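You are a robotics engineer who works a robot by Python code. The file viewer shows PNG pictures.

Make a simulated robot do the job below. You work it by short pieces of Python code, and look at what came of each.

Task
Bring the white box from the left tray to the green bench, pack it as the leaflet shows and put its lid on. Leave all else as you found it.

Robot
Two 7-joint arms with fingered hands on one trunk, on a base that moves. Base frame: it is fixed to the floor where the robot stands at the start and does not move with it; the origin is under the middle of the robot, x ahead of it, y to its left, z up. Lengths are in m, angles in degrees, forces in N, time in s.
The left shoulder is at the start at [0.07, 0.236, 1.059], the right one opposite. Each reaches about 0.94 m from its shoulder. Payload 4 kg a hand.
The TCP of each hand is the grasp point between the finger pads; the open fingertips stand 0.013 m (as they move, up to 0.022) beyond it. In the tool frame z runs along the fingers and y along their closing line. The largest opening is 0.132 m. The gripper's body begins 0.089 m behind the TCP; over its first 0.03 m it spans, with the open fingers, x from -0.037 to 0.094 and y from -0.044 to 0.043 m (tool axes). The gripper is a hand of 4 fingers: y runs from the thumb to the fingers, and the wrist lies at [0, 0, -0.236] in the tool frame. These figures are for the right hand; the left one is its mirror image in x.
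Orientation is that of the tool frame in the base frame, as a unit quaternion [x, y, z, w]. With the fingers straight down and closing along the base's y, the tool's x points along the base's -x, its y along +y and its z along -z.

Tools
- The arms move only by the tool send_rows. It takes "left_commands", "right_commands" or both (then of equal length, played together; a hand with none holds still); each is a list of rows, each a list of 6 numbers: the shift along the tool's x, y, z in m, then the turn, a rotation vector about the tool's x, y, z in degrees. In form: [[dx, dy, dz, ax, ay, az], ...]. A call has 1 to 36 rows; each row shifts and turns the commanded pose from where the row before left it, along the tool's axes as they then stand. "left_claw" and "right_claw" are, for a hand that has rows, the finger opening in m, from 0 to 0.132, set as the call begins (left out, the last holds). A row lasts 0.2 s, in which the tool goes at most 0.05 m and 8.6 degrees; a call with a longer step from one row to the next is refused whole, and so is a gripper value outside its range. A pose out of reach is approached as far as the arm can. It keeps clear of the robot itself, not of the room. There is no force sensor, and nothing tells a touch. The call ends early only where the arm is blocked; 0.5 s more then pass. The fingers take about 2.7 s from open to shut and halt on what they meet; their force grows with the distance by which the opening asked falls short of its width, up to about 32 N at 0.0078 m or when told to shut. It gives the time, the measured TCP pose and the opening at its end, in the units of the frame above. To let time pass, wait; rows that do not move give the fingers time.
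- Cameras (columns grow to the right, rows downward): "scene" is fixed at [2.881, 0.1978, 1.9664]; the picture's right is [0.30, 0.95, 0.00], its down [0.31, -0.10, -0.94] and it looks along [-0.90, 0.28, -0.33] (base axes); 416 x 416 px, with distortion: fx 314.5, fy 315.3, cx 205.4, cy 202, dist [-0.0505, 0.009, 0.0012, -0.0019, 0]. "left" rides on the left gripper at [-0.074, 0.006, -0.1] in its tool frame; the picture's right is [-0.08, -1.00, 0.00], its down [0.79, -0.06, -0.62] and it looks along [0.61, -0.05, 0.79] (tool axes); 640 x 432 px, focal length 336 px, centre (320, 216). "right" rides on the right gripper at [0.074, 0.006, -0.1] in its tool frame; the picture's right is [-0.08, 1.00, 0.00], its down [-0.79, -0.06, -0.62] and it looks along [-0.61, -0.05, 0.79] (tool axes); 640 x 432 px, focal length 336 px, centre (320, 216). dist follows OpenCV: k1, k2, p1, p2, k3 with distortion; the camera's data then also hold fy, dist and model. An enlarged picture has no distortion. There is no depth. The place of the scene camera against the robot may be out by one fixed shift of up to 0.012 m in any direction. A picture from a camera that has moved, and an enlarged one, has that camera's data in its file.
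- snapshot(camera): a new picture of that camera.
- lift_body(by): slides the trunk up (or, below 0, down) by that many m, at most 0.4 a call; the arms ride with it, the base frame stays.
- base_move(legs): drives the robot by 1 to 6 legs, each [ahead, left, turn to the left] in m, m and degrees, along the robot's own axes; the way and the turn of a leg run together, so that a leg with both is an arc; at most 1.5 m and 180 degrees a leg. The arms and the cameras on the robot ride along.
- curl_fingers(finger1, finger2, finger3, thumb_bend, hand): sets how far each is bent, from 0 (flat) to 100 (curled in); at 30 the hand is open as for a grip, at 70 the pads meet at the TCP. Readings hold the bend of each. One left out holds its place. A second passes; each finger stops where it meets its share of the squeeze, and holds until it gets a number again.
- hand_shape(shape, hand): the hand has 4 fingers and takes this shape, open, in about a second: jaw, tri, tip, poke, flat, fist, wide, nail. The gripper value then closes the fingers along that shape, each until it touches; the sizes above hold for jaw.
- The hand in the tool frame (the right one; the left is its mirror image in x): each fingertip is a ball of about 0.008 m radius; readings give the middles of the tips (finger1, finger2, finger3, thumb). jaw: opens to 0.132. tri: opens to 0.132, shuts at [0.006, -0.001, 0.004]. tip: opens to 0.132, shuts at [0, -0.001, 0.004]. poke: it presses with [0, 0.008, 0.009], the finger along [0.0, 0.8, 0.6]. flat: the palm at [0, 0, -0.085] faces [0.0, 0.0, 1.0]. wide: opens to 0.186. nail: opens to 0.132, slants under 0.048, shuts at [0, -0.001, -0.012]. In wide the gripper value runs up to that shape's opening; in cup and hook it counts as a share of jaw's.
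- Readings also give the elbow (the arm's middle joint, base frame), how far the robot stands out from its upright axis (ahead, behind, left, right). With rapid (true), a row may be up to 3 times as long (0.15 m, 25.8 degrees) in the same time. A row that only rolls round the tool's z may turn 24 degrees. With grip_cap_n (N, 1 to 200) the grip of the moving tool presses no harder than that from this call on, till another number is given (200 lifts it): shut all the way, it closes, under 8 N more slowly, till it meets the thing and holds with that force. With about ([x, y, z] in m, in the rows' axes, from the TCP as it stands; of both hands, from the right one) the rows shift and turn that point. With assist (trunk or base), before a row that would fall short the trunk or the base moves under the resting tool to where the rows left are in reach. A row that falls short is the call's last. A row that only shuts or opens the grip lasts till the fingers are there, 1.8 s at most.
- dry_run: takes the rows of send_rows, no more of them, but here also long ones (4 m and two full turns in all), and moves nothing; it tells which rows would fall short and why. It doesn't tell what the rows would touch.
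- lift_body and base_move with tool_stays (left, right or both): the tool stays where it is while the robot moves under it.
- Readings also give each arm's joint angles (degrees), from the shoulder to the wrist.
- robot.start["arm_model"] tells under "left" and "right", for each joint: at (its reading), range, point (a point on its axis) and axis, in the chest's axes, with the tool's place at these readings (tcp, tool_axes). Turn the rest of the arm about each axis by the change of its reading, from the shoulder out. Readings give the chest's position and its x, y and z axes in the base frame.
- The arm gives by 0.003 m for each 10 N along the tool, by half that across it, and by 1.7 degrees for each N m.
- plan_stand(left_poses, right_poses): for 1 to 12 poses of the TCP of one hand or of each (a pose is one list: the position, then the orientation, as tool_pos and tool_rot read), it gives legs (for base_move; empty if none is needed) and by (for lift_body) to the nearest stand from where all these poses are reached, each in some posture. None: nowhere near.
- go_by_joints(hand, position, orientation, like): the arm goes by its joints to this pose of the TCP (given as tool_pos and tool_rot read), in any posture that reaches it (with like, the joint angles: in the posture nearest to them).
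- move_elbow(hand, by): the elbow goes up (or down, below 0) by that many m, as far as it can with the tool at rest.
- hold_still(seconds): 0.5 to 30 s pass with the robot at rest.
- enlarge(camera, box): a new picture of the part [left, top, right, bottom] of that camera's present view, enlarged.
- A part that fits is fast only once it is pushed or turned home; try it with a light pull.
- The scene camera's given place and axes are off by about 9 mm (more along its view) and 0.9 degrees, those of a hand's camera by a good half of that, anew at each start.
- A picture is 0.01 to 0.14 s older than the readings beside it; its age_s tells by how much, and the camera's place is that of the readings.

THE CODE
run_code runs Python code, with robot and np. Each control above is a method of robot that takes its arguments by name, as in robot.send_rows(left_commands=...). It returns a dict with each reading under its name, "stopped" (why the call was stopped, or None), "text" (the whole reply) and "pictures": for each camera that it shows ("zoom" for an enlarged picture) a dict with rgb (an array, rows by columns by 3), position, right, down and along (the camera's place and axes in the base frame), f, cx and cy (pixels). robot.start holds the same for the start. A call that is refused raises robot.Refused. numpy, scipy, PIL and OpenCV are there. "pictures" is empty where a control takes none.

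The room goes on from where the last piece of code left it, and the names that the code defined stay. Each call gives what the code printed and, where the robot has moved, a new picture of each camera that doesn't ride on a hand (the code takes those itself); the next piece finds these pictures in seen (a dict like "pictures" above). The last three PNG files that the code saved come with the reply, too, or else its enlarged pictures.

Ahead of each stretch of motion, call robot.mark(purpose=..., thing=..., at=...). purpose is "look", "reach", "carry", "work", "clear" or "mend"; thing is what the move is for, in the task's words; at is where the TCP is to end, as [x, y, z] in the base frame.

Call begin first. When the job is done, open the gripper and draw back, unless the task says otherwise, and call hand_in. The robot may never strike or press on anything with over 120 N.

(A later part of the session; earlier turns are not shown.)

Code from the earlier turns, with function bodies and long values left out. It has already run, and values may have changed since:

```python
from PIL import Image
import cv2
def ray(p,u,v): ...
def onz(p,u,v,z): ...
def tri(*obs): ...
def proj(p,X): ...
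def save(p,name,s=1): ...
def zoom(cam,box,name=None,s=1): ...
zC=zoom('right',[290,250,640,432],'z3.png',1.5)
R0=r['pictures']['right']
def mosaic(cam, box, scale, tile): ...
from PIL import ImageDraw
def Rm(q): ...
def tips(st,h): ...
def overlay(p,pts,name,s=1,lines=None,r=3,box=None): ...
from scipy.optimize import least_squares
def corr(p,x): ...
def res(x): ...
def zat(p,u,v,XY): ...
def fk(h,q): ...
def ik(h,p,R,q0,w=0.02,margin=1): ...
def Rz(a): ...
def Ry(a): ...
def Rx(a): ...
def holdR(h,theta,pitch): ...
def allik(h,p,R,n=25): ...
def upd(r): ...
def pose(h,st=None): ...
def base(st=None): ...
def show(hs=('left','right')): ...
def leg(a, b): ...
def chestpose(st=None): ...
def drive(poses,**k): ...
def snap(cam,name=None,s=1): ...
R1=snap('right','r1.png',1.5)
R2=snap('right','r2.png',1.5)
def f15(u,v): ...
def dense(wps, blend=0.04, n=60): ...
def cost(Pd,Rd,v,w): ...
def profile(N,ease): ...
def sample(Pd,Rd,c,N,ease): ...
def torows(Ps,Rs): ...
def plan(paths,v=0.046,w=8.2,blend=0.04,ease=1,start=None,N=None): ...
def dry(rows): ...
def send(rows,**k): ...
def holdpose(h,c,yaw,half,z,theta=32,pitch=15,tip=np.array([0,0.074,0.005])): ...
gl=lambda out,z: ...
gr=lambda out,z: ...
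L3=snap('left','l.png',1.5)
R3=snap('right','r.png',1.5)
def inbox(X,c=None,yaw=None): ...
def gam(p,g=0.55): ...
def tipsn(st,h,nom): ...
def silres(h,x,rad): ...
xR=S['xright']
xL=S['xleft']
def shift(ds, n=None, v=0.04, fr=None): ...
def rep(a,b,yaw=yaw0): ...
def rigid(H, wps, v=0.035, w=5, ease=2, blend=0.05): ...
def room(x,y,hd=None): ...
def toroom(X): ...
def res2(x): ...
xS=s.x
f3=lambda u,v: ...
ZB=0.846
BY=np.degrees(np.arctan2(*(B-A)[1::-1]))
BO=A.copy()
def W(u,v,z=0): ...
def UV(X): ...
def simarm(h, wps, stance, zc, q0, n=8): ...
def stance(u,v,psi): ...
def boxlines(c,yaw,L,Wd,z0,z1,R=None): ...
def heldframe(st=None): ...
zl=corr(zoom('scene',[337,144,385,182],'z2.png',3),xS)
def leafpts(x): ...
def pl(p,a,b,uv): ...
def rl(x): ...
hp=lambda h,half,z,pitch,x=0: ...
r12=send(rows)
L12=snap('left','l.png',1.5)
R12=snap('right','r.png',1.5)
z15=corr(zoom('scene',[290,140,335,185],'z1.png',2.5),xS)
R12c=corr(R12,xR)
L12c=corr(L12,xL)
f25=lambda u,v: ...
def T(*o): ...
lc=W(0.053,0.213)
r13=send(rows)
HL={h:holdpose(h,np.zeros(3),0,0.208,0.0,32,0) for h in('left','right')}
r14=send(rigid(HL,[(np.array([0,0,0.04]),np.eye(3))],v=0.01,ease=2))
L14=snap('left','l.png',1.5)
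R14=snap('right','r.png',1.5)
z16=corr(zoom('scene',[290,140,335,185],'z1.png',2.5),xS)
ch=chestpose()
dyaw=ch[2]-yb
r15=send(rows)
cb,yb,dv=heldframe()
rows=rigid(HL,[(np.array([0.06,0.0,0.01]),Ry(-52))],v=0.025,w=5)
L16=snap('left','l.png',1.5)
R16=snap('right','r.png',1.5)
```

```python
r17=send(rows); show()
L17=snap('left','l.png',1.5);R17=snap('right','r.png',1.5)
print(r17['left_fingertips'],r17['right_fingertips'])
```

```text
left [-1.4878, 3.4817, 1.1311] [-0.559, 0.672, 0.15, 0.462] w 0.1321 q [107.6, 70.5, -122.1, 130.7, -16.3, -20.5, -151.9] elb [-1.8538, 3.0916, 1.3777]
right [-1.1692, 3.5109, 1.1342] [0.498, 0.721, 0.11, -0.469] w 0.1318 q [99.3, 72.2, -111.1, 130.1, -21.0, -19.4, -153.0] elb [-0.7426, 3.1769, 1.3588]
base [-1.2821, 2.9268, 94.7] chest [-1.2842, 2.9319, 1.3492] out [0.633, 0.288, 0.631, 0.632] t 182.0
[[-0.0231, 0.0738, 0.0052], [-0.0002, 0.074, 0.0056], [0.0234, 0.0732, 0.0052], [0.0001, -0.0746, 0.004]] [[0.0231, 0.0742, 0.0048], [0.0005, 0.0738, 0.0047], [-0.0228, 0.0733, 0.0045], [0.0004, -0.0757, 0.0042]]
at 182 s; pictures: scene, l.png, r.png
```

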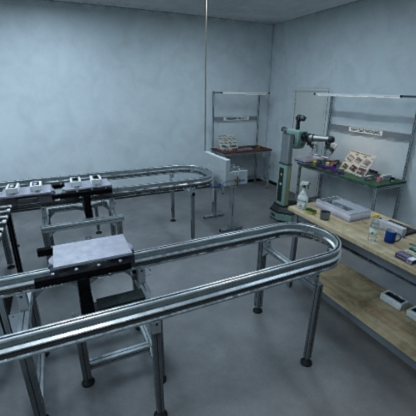

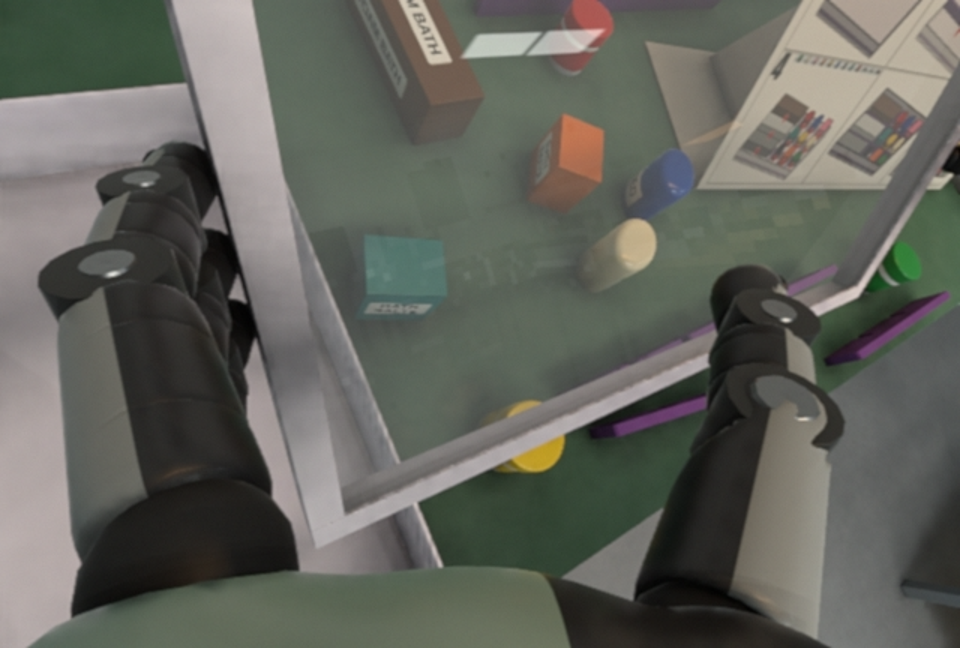

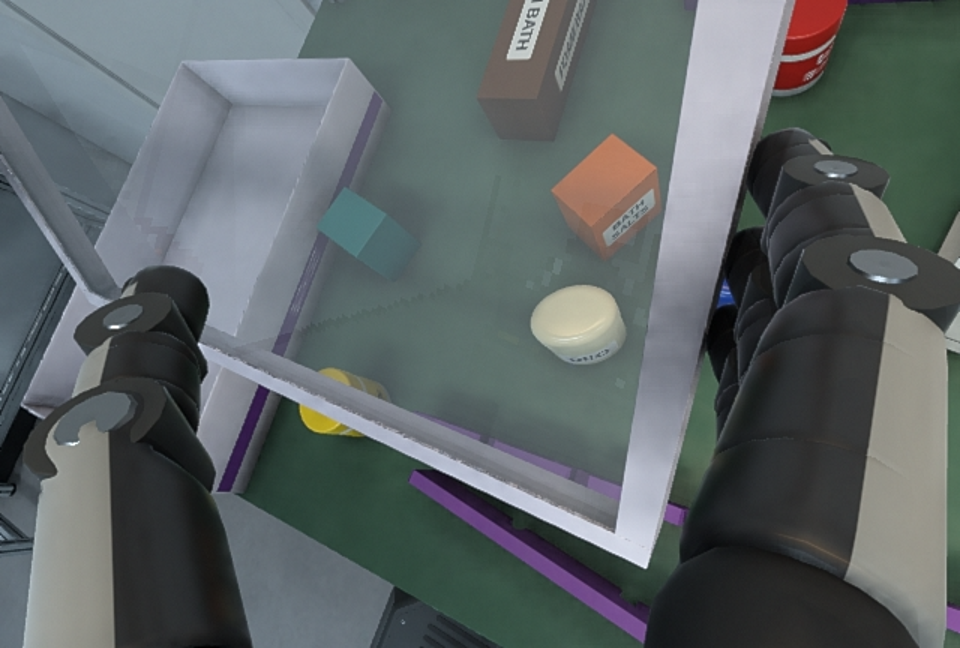

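```python
def big(cam,scale=2.5,box=(0,0,640,432)):
    p=mosaic(cam,list(box),scale,(640/scale,432/scale)); p['cam']=cam; return p
L17b=big('left');R17b=big('right')
r18=drive([stance(0.779,-0.315,78)]); show(); print(UV(base()[:2]),base()[2]-BY)
L18b=big('left');R18b=big('right'); save(L18b,'l.png');save(R18b,'r.png')
z18=corr(zoom('scene',[320,125,400,205],'z1.png',2),xS)
```

```text
legs [[0.132, -0.467, -8.822]]
left [-0.9391, 3.6443, 1.1312] [-0.508, 0.71, 0.115, 0.473] w 0.1319 q [107.6, 70.6, -122.1, 130.7, -16.2, -20.5, -151.9] elb [-1.3556, 3.308, 1.3733]
right [-0.6193, 3.626, 1.132] [0.55, 0.682, 0.143, -0.461] w 0.1318 q [99.1, 72.2, -111.1, 130.0, -20.8, -19.3, -153.0] elb [-0.247, 3.2341, 1.3563]
base [-0.8175, 3.066, 86.4] chest [-0.8166, 3.0699, 1.3504] out [0.633, 0.288, 0.631, 0.632] t 199.9
[ 0.78   -0.3123  0.    ] 78.50129033539507
at 200 s; pictures: scene, l.png, r.png, z1.png
```

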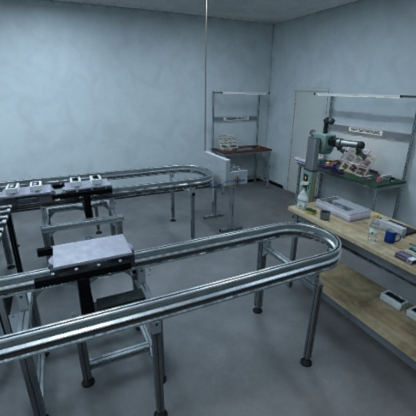

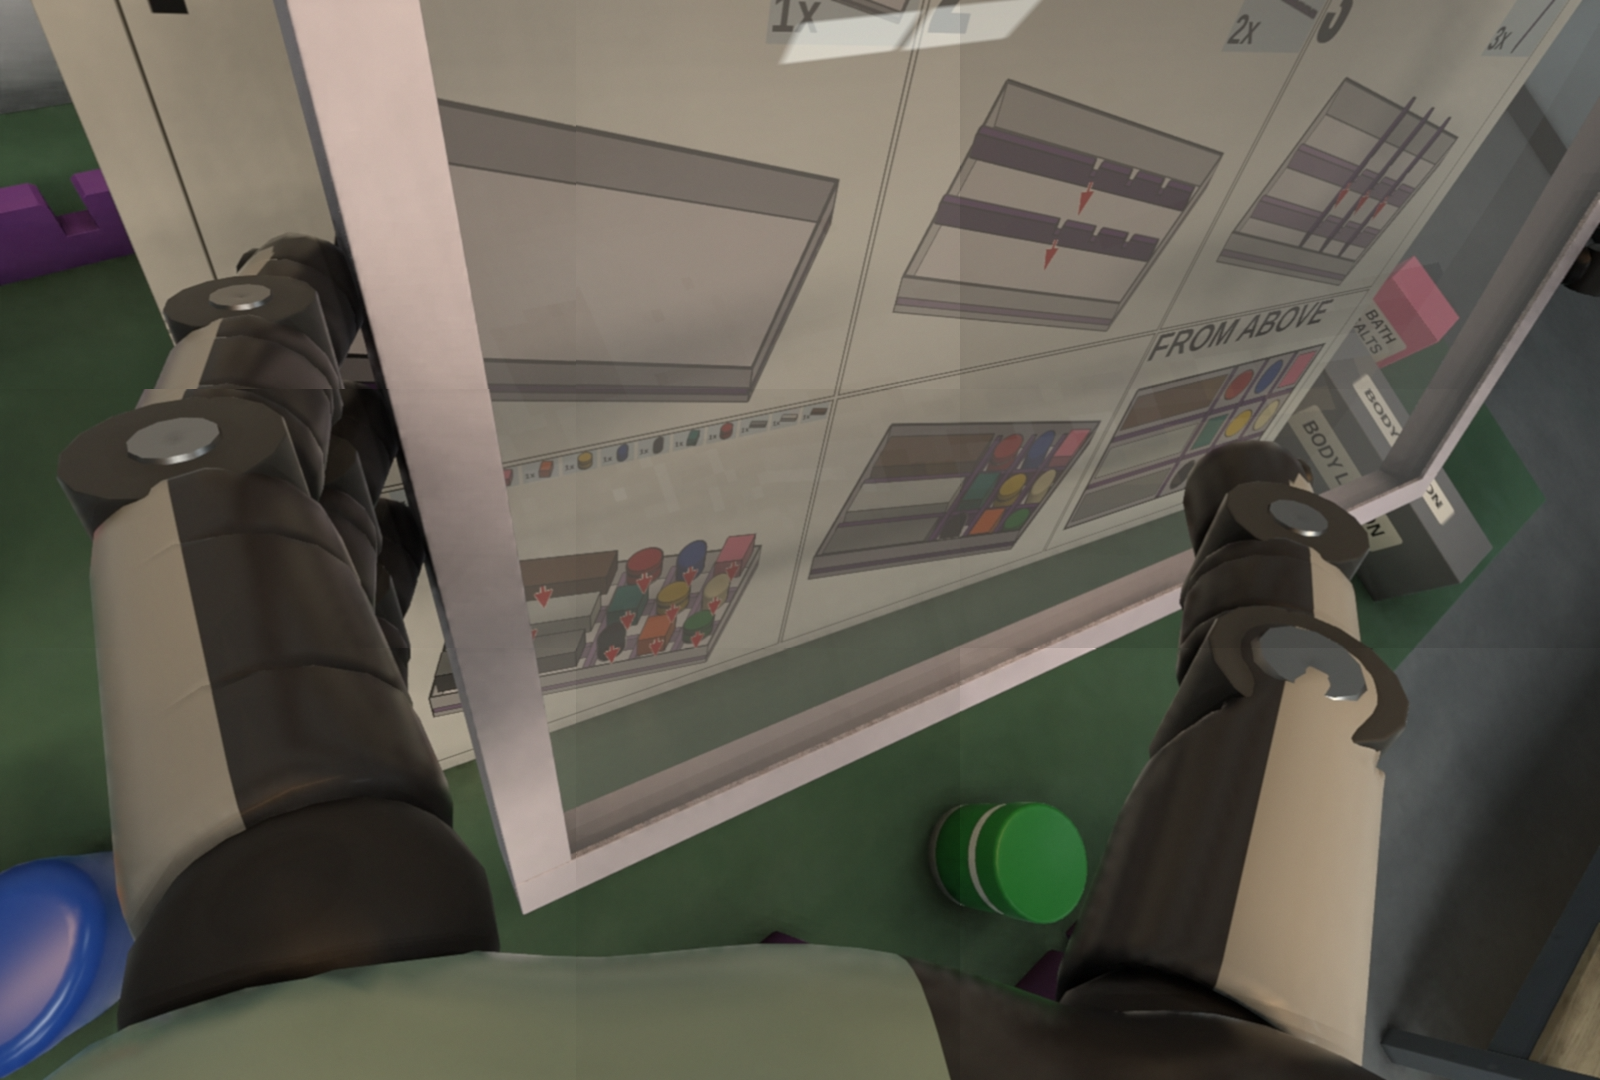

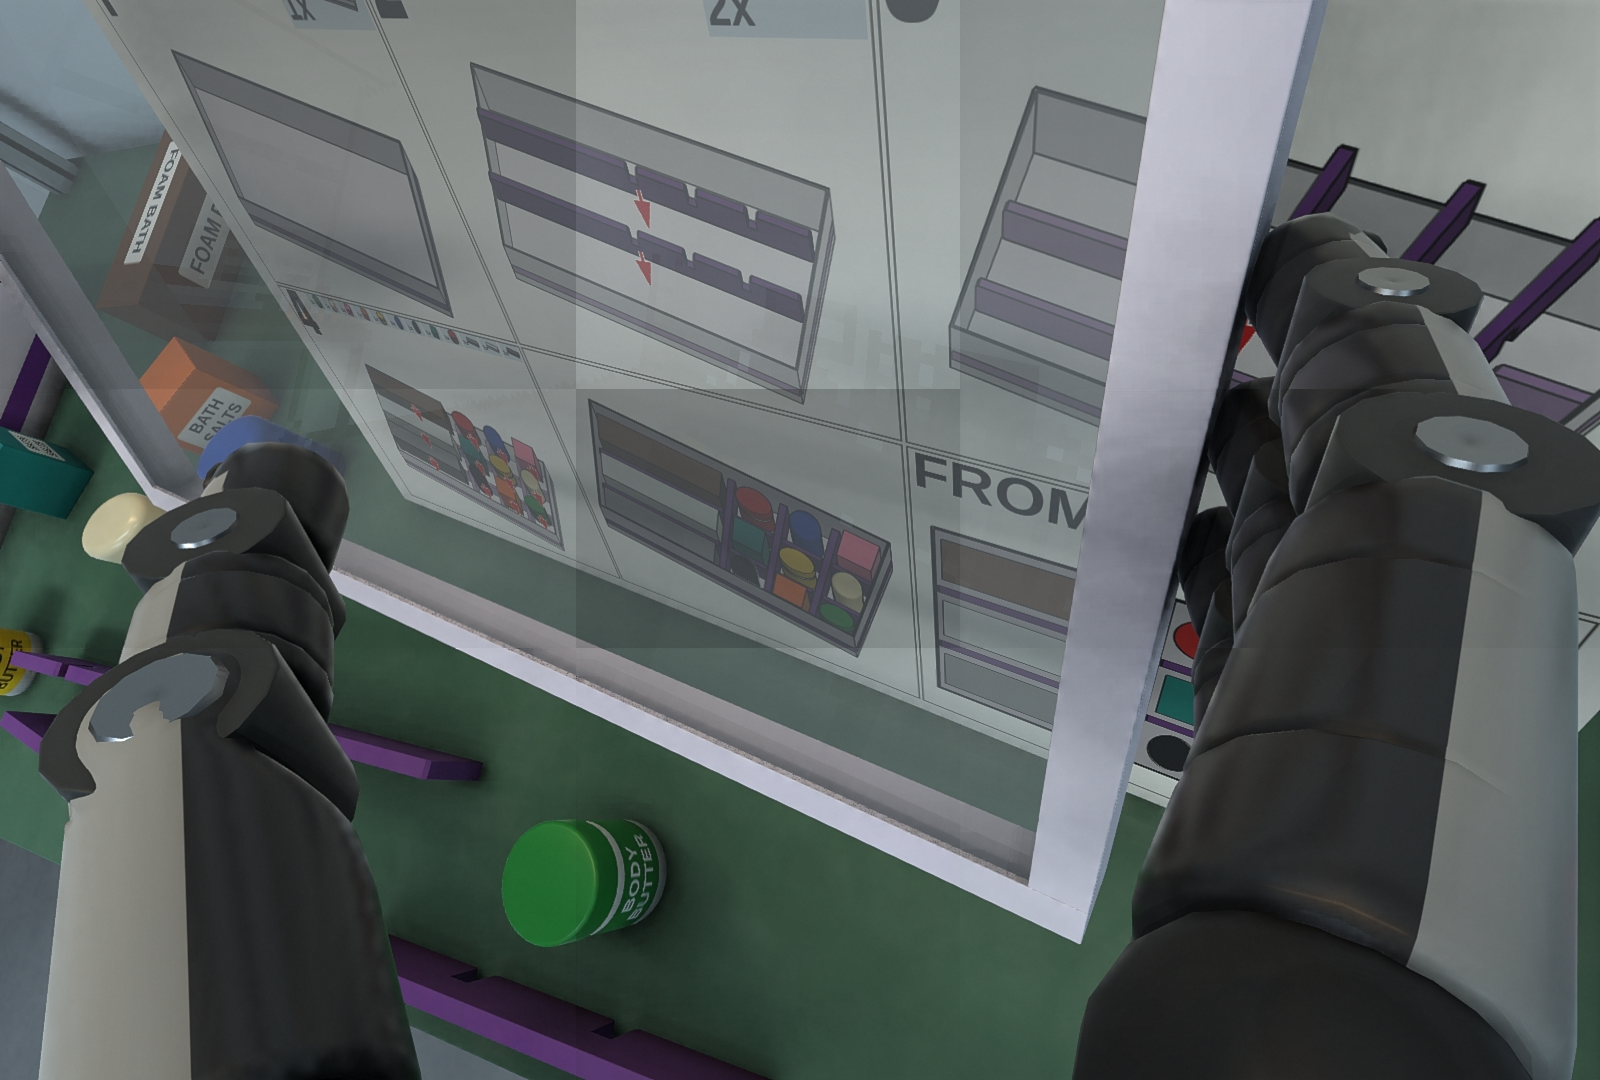

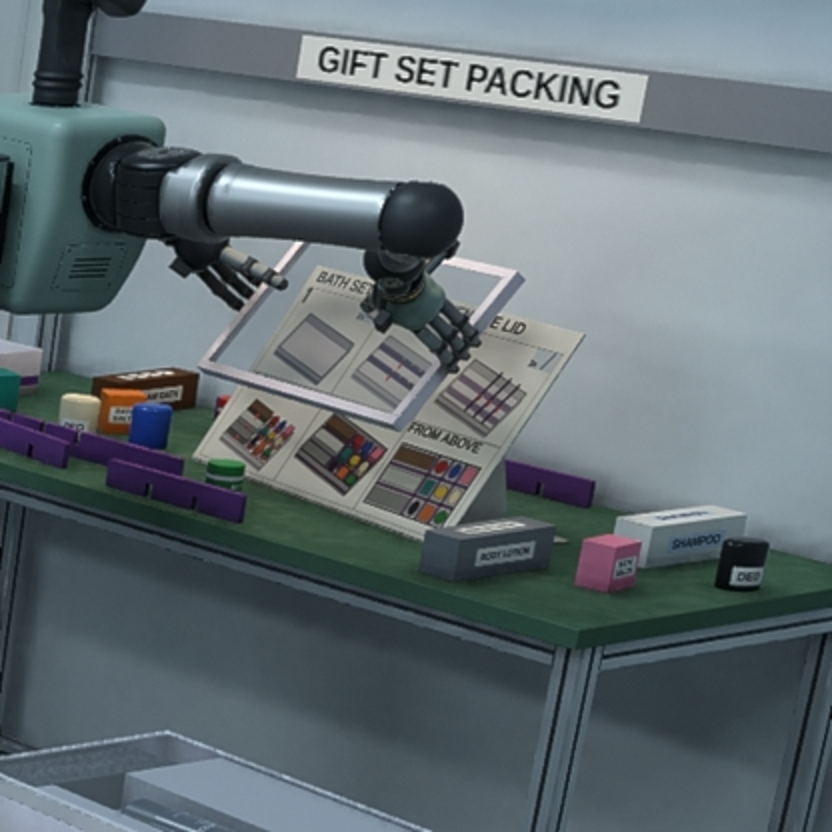

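```python
L17b['cam']='left';R17b['cam']='right'
for p in (zC,R0,R1,R2,R3,R16,R17,R12,R14): p['cam']='right'
for p in (L3,L16,L17,L12,L14): p['cam']='left'
zl['cam']='fixed'; z15['cam']='fixed'; z16['cam']='fixed'
F=[[(L18b,1008,79),(R18b,471,63),(zl,*f3(543,465))],[(L18b,1222,153),(R18b,830,188),(zl,*f3(662,548))],[(L18b,1109,330),(R18b,803,403),(zl,*f3(566,654))],
[(L18b,891,424),(R18b,589,400),(zl,*f3(410,654))],[(L18b,1099,421),(R18b,891,541),(zl,*f3(538,750))],[(L18b,1012,550),(R18b,858,656),(zl,*f3(431,867))],[(L18b,838,179),(R18b,402,142),(zl,*f3(453,489))],
[(L18b,835,397),(R18b,521,346)],[(L18b,1160,331),(R18b,904,442)],[(L18b,780,642),(R18b,620,577)],[(L18b,1047,549),(R18b,921,698)],
[(R1,*f15(420,289)),(R2,*f15(441,173)),(zC,*f15(120,376)),(R3,*f15(610,532))],[(L3,*f15(332,523)),(R2,*f15(917,133))],
[(R1,*f15(413,377)),(R2,*f15(439,210)),(zC,*f15(133,541))],[(R1,*f15(464,606)),(R2,*f15(469,423))],
[(R12,*f15(624,557)),(L12,*f15(858,286))],[(L12,*f15(346,535)),(R12,*f15(96,290))],
[(L17,*f15(565,115)),(R17,*f15(612,134)),(R18b,177,338)],
[(L17,*f15(482,97)),(R17,*f15(525,101))],[(L17,*f15(430,103)),(R17,*f15(477,98))],
]
def BA(F,x0R,x0L,verbose=True):
    pics={}
    for f in F:
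        for p,u,v in f:
            if p['cam']!='fixed': pics.setdefault(tuple(np.round(p['position'],5)),len(pics))
    X0=[tri(*[(corr(p,{'left':x0L,'right':x0R,'fixed':np.zeros(6)}[p['cam']]),u,v) for p,u,v in f])[0] for f in F]
    n=len(pics)
    def r(z):
        xr,xl,rad=z[:6],z[6:12],z[12]; e=z[13:13+6*n].reshape(n,6); X=z[13+6*n:].reshape(-1,3); out=[]; cache={}
        for f,Xi in zip(F,X):
            for p,u,v in f:
                if id(p) not in cache:
                    cache[id(p)]=p if p['cam']=='fixed' else corr(p,(xr if p['cam']=='right' else xl)+e[pics[tuple(np.round(p['position'],5))]])
                q=cache[id(p)]; sg=p['f']*(0.0008 if p['cam']=='fixed' else 0.0025)
                out+=list((proj(q,Xi)-[u,v])/sg)
        out+=list((e[:,:3]/np.radians(0.13)).ravel())+list((e[:,3:]/0.0006).ravel())
        out+=[a/2 for a in silres('right',xr,rad)+silres('left',xl,rad)]
        for x in (xr,xl): out+=list(x[:3]/np.radians(0.4))+list(x[3:]/0.006)
        return np.array(out)
    z0=np.r_[x0R,x0L,0.009,np.zeros(6*n),np.ravel(X0)]
    s=least_squares(r,z0,x_scale='jac',loss='soft_l1',f_scale=2)
    C=np.linalg.inv(s.jac.T@s.jac); sd=np.sqrt(np.diag(C))
    if verbose:
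        print('R',np.degrees(s.x[:3]),s.x[3:6]*1000,'sd',np.degrees(sd[:3]),sd[3:6]*1000); print('L',np.degrees(s.x[6:9]),s.x[9:12]*1000,'sd',np.degrees(sd[6:9]),sd[9:12]*1000,'rad',s.x[12])
        k=0
        for i,f in enumerate(F):
            m=np.abs(s.fun[k:k+2*len(f)]).max(); k+=2*len(f)
            if m>2: print('feature',i,m)
    return s.x[:6],s.x[6:12],s.x[13+6*n:].reshape(-1,3)
xR2,xL2,XF=BA(F,xR,xL)
Pl=np.array([UV(x) for x in XF[:11]]); c=Pl.mean(0); nrm=np.linalg.svd(Pl-c)[2][2]; nrm*=np.sign(nrm[2]); print(c,nrm,(Pl-c)@nrm,np.degrees(np.arccos(nrm[2])),np.degrees(np.arctan2(-nrm[1],-nrm[0])))
```

```text
R [ 0.566  -0.2184 -0.1725] [ 5.2668  6.3829 -0.3335] sd [0.2036 0.154  0.142 ] [0.626  0.8642 0.7328]
L [ 0.1781 -0.1218  0.114 ] [  0.9337   6.218  -10.8265] sd [0.2123 0.2384 0.1649] [0.8039 0.8944 0.8391] rad 0.009186427533519899
[0.9401 0.2879 0.1279] [-0.1826 -0.8487  0.4963] [ 0.0005 -0.0005  0.0005  0.     -0.0011 -0.0004 -0.0001 -0.0004  0.0006  0.0001  0.0007] 60.24654059217028 77.85579696962459
at 200 s; pictures: none, as the robot has not moved
```

```python
xR,xL=xR2,xL2
def C(p): return corr(p,xR if p['cam']=='right' else xL)
def snap(cam,name=None,s=1):
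    p=robot.snapshot(camera=cam)['pictures'][cam]; p['cam']=cam
    if name: save(p,name,s)
    return p
Lc_,Rc_=C(L18b),C(R18b); lfc,lfn=c,nrm
print('green',T((Lc_,1041,862),(Rc_,551,883)))
cR=T((Lc_,1425,487),(Rc_,1082,943),(z18,397/2,420/2)); cL=T((Lc_,524,913),(Rc_,152,497),(z18,199/2,365/2)); print(cR,cL)
cb,yb,dv=heldframe(); print(UV(cb),yb-BY)
Rl=Rz(yb)@Ry(-52)
for X in (cR[0],cL[0]): print(Rl.T@(W(*X)-cb))
o,d=ray(z18,517/2,270/2); 
for pitch in (50,52,54):
    Rl=Rz(yb)@Ry(-pitch); X=W(*cR[0])+Rl@[0.265,0,0]; print(pitch,proj(z18,X)*2)
for h in('left','right'):
    Rh=pose(h)[1]; print(h,np.degrees(np.arcsin(abs(Rh[2,0]))))
```

```text
green (array([0.87  , 0.0976, 0.0614]), [0.0005, 0.0005])
(array([1.0987, 0.1496, 0.1694]), [0.003, 0.0032, 0.0044]) (array([0.6764, 0.2309, 0.1641]), [0.0028, 0.0013, 0.0038])
[0.9028 0.2789 0.2597] 78.78249835989403
[-0.1257 -0.2174  0.0144]
[-0.1314  0.2127  0.013 ]
50 [522.767 273.095]
52 [519.2082 269.1153]
54 [515.4893 265.3157]
left 52.11044642192463
right 51.7796621045892
at 200 s; pictures: none, as the robot has not moved
```

```python
ylean=BY+77.9; Rt=Rz(ylean)@Ry(-52); nW=Rz(BY)@lfn; cW=W(*lfc); fw=Rz(ylean)[:,0]
Rcur=Rz(yb)@Ry(-52)
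tg=cb.copy()
foot=np.array([-0.1295,0,-0.010]); top=np.array([0.1355,0,-0.010])
tg[2]=ZB-(Rt@foot)[2]
dist=(tg+Rt@top-cW)@nW; tg=tg-fw*(dist-0.002)/(fw@nW); print(UV(tg),UV(tg+Rt@foot),(tg+Rt@top-cW)@nW)
w1=tg+np.array([0,0,0.006])-fw*0.002
rows=rigid(HL,[(Rcur.T@(w1-cb),Rcur.T@Rt)],v=0.025,ease=2); d=dry(rows)
r19=send(rows); cb,yb,dv=heldframe(); print(UV(cb),yb-BY,dv)
z19=corr(zoom('scene',[328,140,388,190],'z1.png',2.5),xS)
L19=snap('left','l.png',1.5);R19=snap('right','r.png',1.5)
```

```text
[0.8963 0.2489 0.1082] [ 0.8813  0.1786 -0.    ] 0.001999999999999872
8 rows: every row is in reach
left fingertips at the last pose, as now bent (base frame): [[-0.994, 3.666, 0.979], [-0.995, 3.652, 0.96], [-0.996, 3.638, 0.942], [-0.873, 3.579, 1.009]]
right fingertips at the last pose, as now bent (base frame): [[-0.562, 3.633, 0.98], [-0.563, 3.619, 0.962], [-0.564, 3.605, 0.944], [-0.694, 3.565, 1.011]]
[0.8954 0.2467 0.116 ] 78.03278702035259 [-0.4423  0.0315 -0.0019]
at 202 s; pictures: scene, z1.png, l.png, r.png
```

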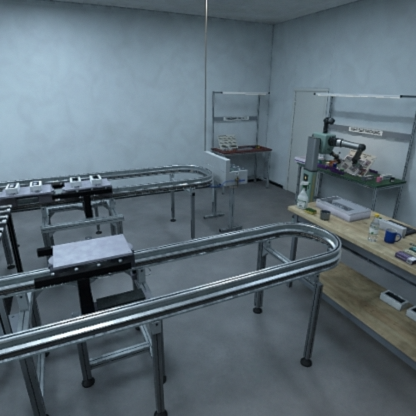

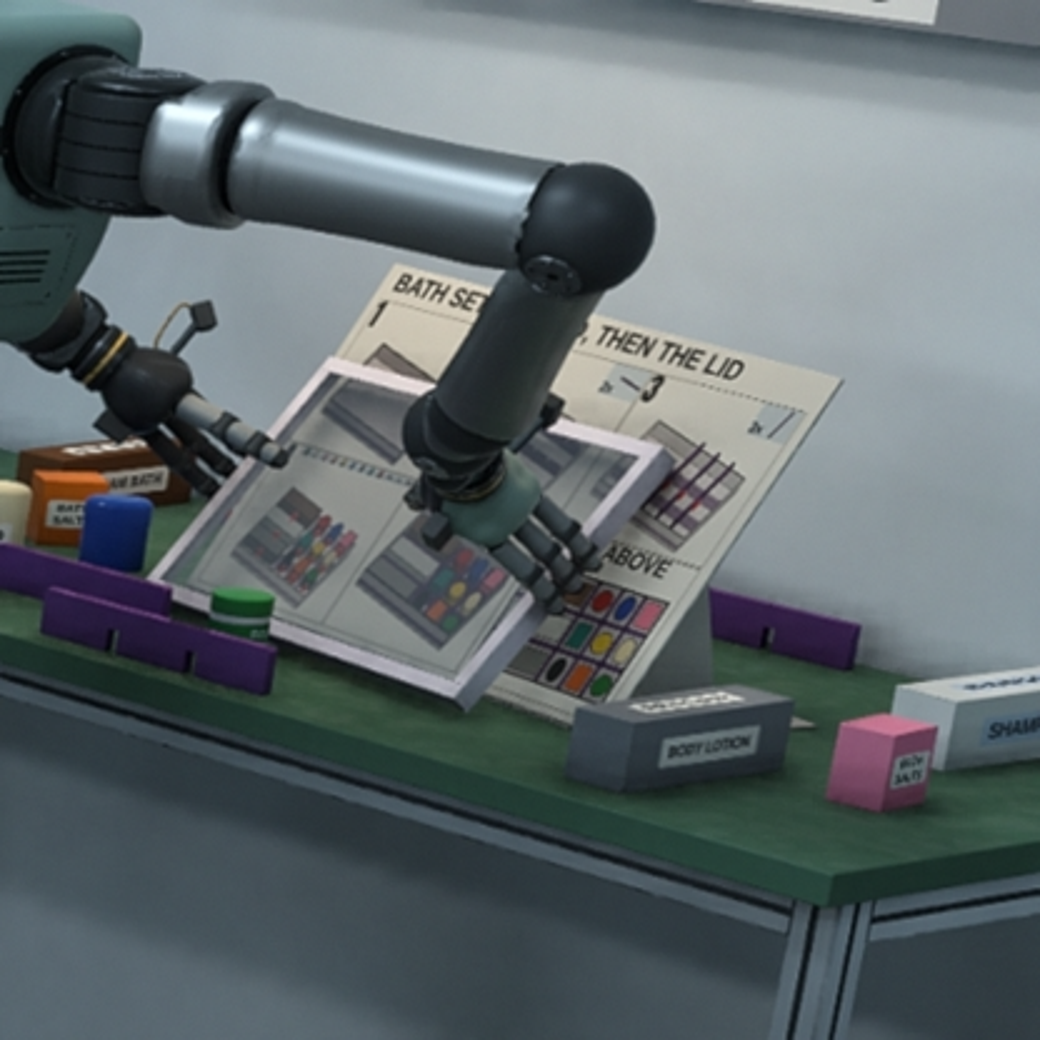

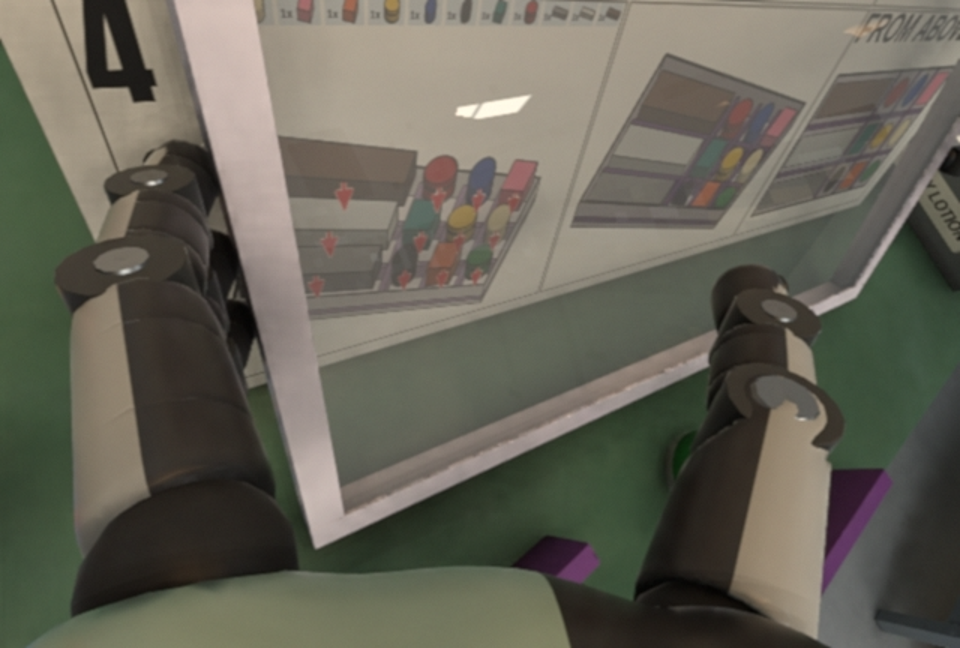

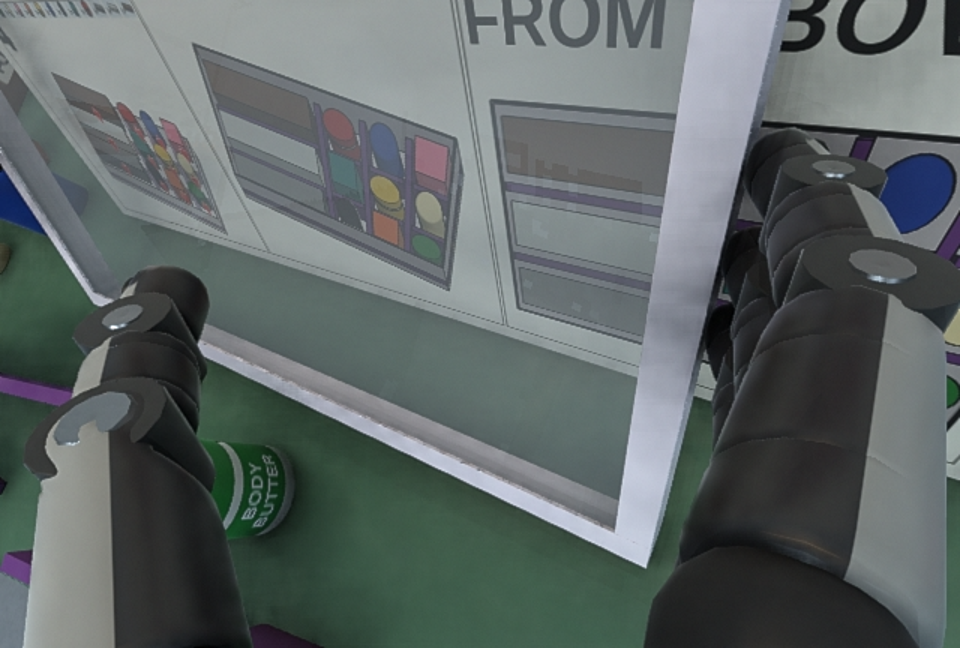

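```python
Rcur=Rz(yb)@Ry(-52)
r20=send(rigid(HL,[(Rcur.T@(np.array([0,0,-0.009])+fw*0.002),np.eye(3))],v=0.004,ease=1)); cb,yb,dv=heldframe(); print(UV(cb),yb-BY,dv)
lid_hold={'c':cb.copy(),'yaw':yb}
robot.mark(purpose='clear',thing='lid',at=(pose('left')[0]+Rz(yb)[:,1]*0.02).tolist())
rows=plan({h:[holdpose(h,np.zeros(3),0,0.228,0.0,32,0)] for h in('left','right')},v=0.005,start=HL)
r21=send(rows); show()
z21=corr(zoom('scene',[328,140,388,190],'z1.png',2.5),xS)
L21=snap('left','l.png',1.5);R21=snap('right','r.png',1.5)
```

```text
[0.8956 0.2484 0.1083] 78.00928760453941 [-0.4421  0.0316  0.0003]
left [-0.9579, 3.6154, 0.9774] [-0.499, 0.716, 0.105, 0.477] w 0.1319 q [93.4, 63.4, -142.4, 121.0, 18.2, -18.2, -172.4] elb [-1.3392, 3.3409, 1.3326]
right [-0.6062, 3.5891, 0.9785] [0.549, 0.679, 0.141, -0.467] w 0.1319 q [93.5, 64.2, -142.5, 122.2, 18.3, -19.7, -172.8] elb [-0.2642, 3.2718, 1.3322]
base [-0.8175, 3.066, 86.4] chest [-0.8171, 3.0696, 1.3482] out [0.602, 0.288, 0.621, 0.623] t 205.8
at 206 s; pictures: scene, z1.png, l.png, r.png
```

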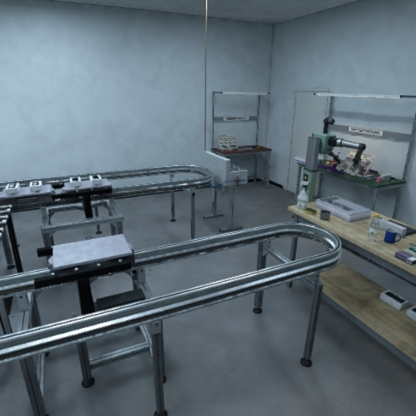

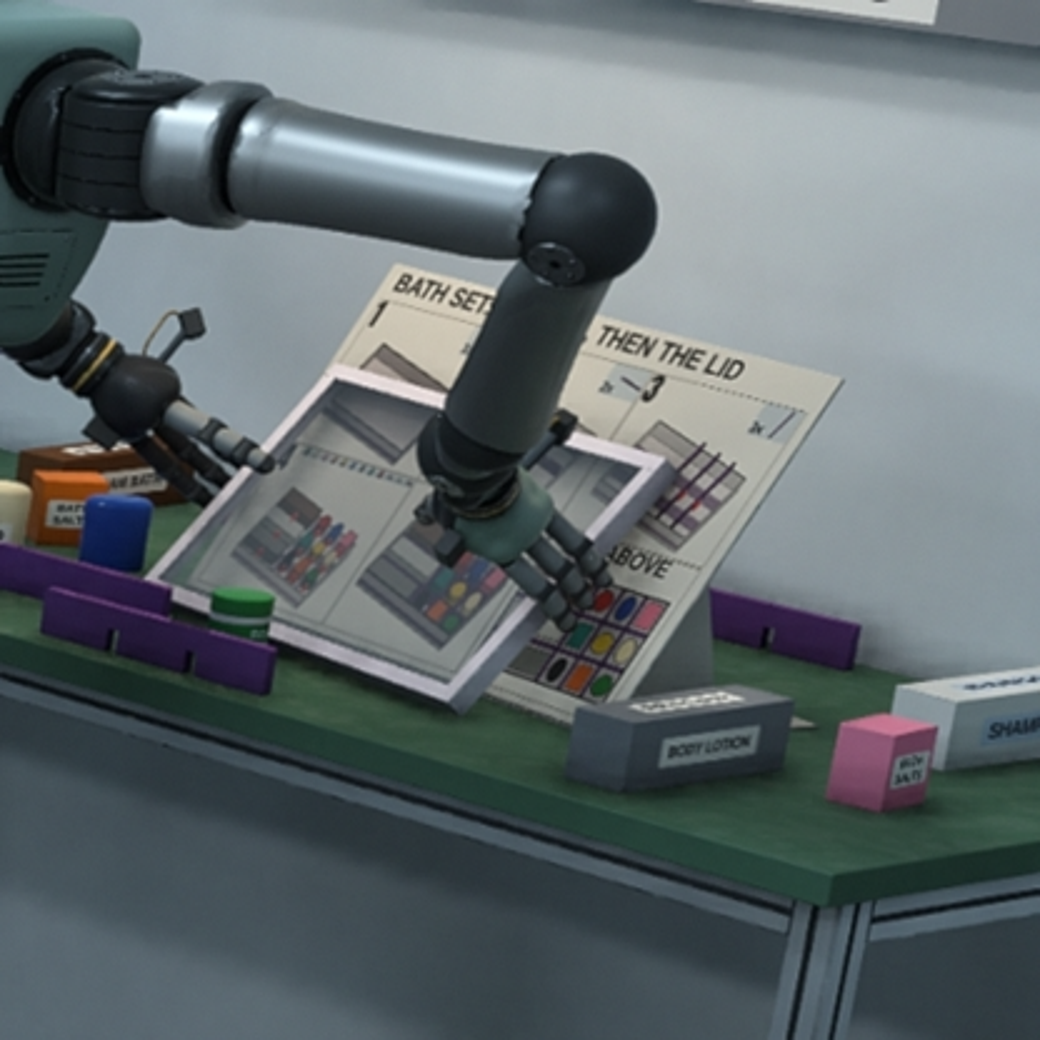

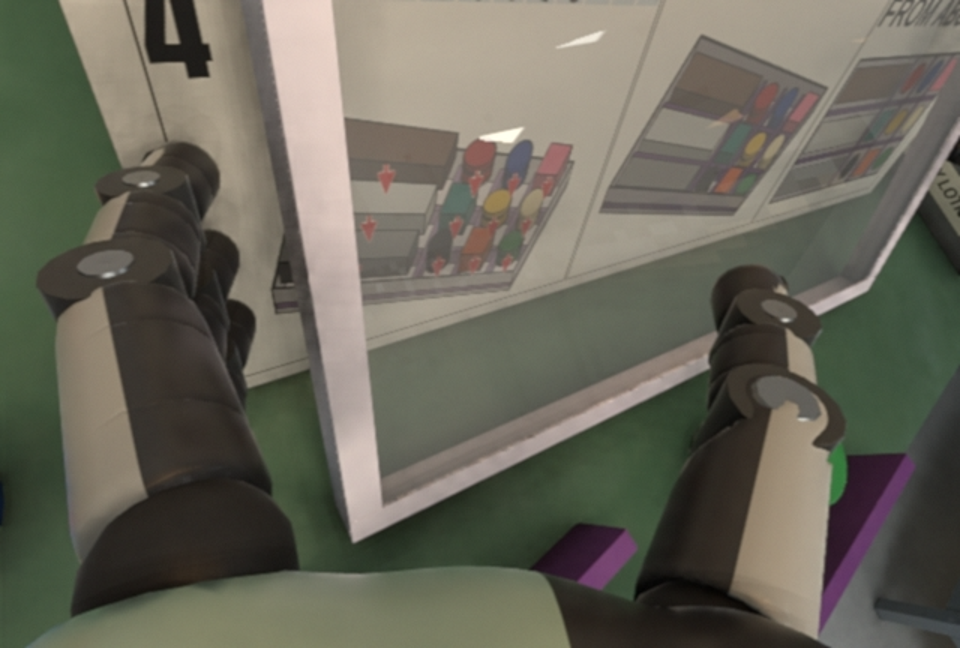

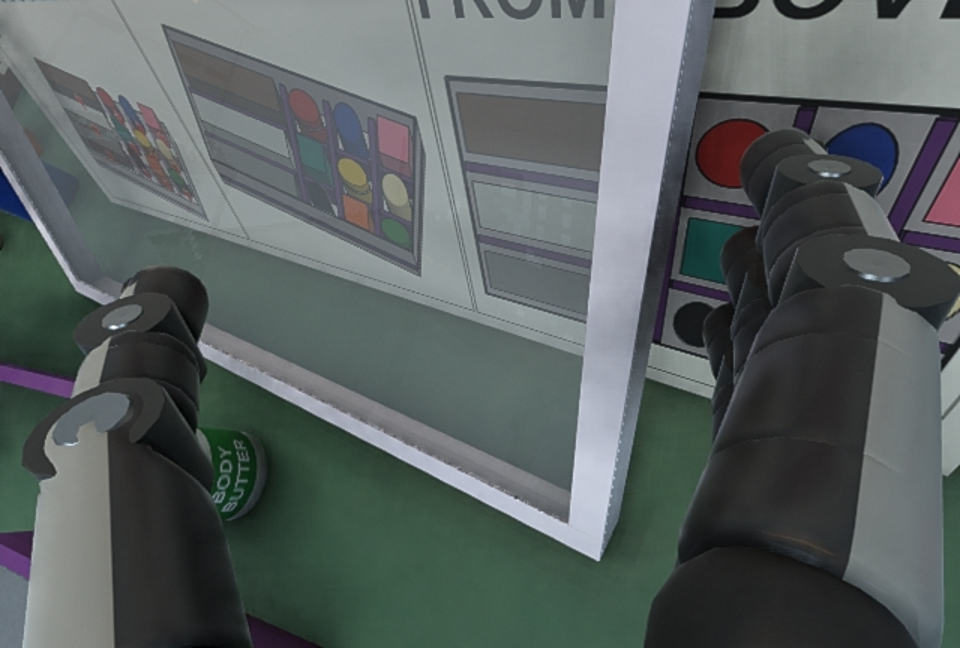

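```python
def crop(p,box,name,s=2,g=1.0):
    im=Image.fromarray(gam(p,g)).crop(box); im=im.resize((int(im.width*s),int(im.height*s)),Image.BICUBIC); im.save(name)
L16c,R16c,L17c,R17c,L17C,R17C=C(L16),C(R16),C(L17),C(R17),C(L17b),C(R17b)
print('long1 L end',T((L16c,*f15(514,96)),(R16c,*f15(488,94))),T((L16c,*f15(514,108)),(R16c,*f15(488,109))))
print('long1 slot1 a',T((L16c,*f15(574,100)),(R16c,*f15(565,110))),T((L16c,*f15(583,98)),(R16c,*f15(582,110))))
print('long1 R end',T((L16c,*f15(817,61)),(Rc_,431,759)),T((L16c,*f15(815,68)),(Rc_,425,779)))
print('short1 L',T((L16c,*f15(527,156)),(R16c,*f15(512,166)),(R17c,*f15(410,483))))
def topview(p,z,u0,u1,v0,v1,res=0.001):
    us=np.arange(u0,u1,res);vs=np.arange(v1,v0,-res); U,V=np.meshgrid(us,vs)
    X=BO+np.stack([U,V,np.full_like(U,z)],-1)@Rz(BY).T
    uv=proj(p,X).astype(np.float32); dz=(X-np.array(p['position']))@np.array(p['along']); uv[dz<0.01]=-10
    return cv2.remap(np.asarray(p['rgb']).astype(np.uint8),uv[...,0],uv[...,1],cv2.INTER_LINEAR)
def grid(img,u0,u1,v0,v1,res,step=0.05):
    im=Image.fromarray(img);d=ImageDraw.Draw(im,'RGBA')
    for u in np.arange(np.ceil(u0/step-1e-6)*step,u1,step):
        x=(u-u0)/res; d.line([(x,0),(x,im.height)],fill=(255,255,0,70)); d.text((x+2,2),'%.2f'%u,fill=(255,255,0,255))
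    for v in np.arange(np.ceil(v0/step-1e-6)*step,v1,step):
        y=(v1-v)/res; d.line([(0,y),(im.width,y)],fill=(255,255,0,70)); d.text((2,y-11),'%.2f'%v,fill=(255,255,0,255))
    return im
def tv(p,z,u0,u1,v0,v1,name,res=0.0007,step=0.05):
    grid(topview(p,z,u0,u1,v0,v1,res),u0,u1,v0,v1,res,step).save(name)
tv(L17C,0.06,0.1,0.9,0,0.63,'a.png'); tv(R17C,0.06,-0.1,0.7,0,0.63,'b.png')
```

```text
long1 L end (array([0.3516, 0.1341, 0.0421]), [0.0001, 0.0001]) (array([0.3513, 0.1249, 0.0438]), [0.0007, 0.0007])
long1 slot1 a (array([0.4119, 0.1246, 0.0442]), [0.0004, 0.0004]) (array([0.4233, 0.1244, 0.0423]), [0.0005, 0.0005])
long1 R end (array([0.7632, 0.13  , 0.043 ]), [0.0024, 0.0024]) (array([0.7641, 0.1213, 0.0437]), [0.0009, 0.0009])
short1 L (array([0.3684, 0.0838, 0.044 ]), [0.0004, 0.0015, 0.0013])
at 206 s; pictures: a.png, b.png
```

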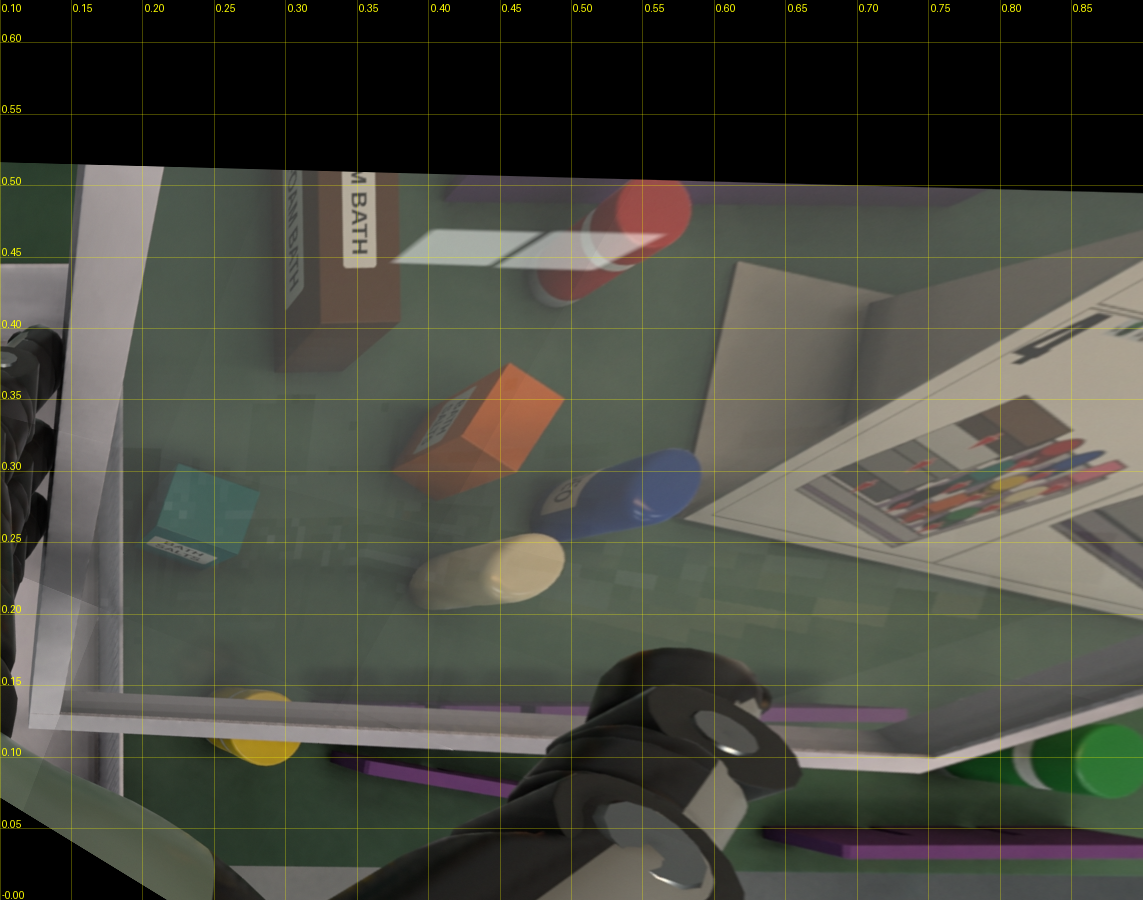

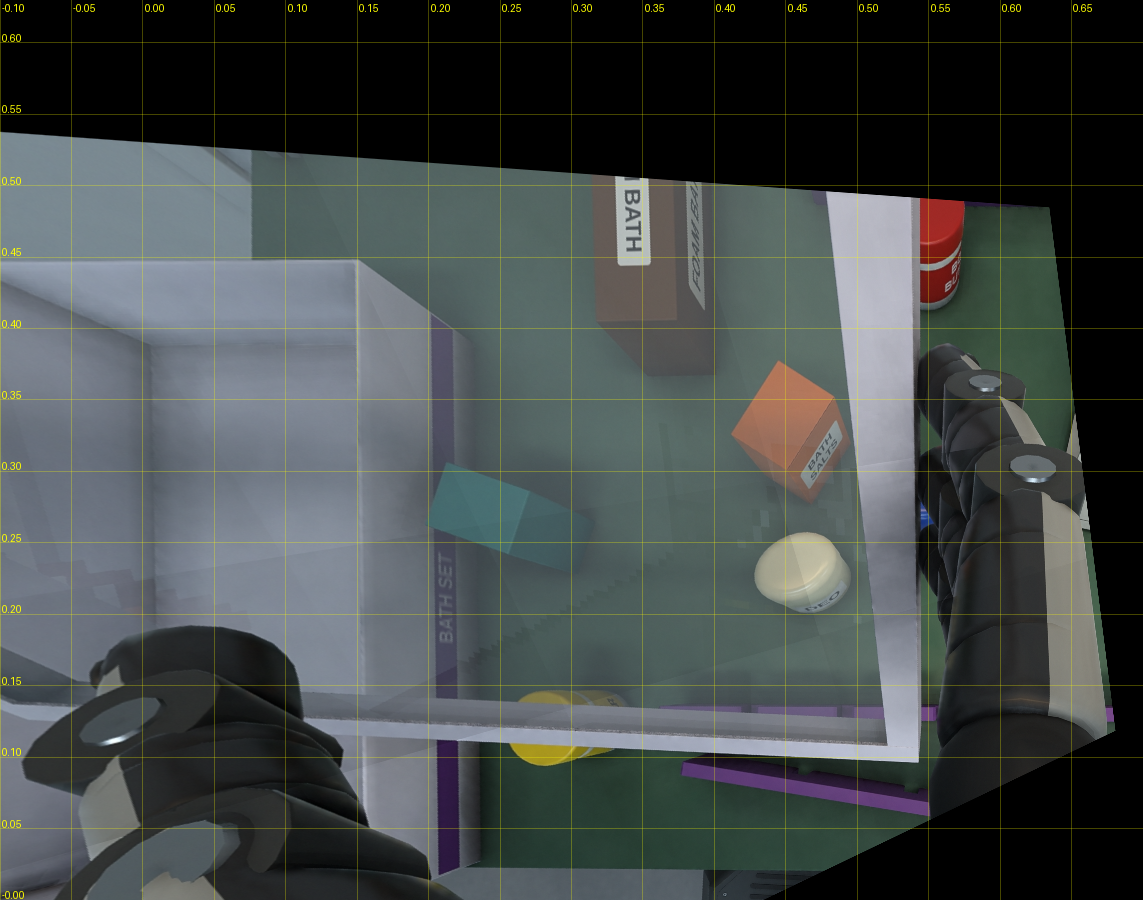

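```python
crop(L18b,(0,100,260,330),'a.png',4,0.6)
crop(R18b,(380,900,800,1080),'b.png',3,0.5)
crop(R16,(470,50,960,240),'c.png',3,0.6) if False else None
im=Image.fromarray(gam(R16,0.6)).crop((310,35,640,160)).resize((1320,500),Image.BICUBIC); im.save('c.png')
for uv in [(0,191),(36,184),(44,205),(73,176),(80,196),(100,170),(0,285),(130,254)]: print(uv,UV(onz(Lc_,*uv,ZB+0.043)),UV(onz(Lc_,*uv,ZB)))
print([UV(onz(L17c,*f15(u,v),ZB))[:2] for u,v in [(477,15),(713,8)]])
```

```text
(0, 191) [0.6434 0.5501 0.043 ] [ 0.6402  0.5843 -0.    ]
(36, 184) [0.6549 0.5499 0.043 ] [0.653  0.5841 0.    ]
(44, 205) [0.6537 0.5405 0.043 ] [ 0.6517  0.5736 -0.    ]
(73, 176) [0.6672 0.5501 0.043 ] [ 0.6668  0.5843 -0.    ]
(80, 196) [0.6658 0.541  0.043 ] [ 0.6653  0.5742 -0.    ]
(100, 170) [0.6765 0.5503 0.043 ] [ 0.6771  0.5845 -0.    ]
(0, 285) [0.6288 0.5127 0.043 ] [0.6238 0.5424 0.    ]
(130, 254) [0.6709 0.5121 0.043 ] [ 0.6709  0.5418 -0.    ]
[array([0.4657, 0.5475]), array([0.8805, 0.542 ])]
at 206 s; pictures: a.png, b.png, c.png
```

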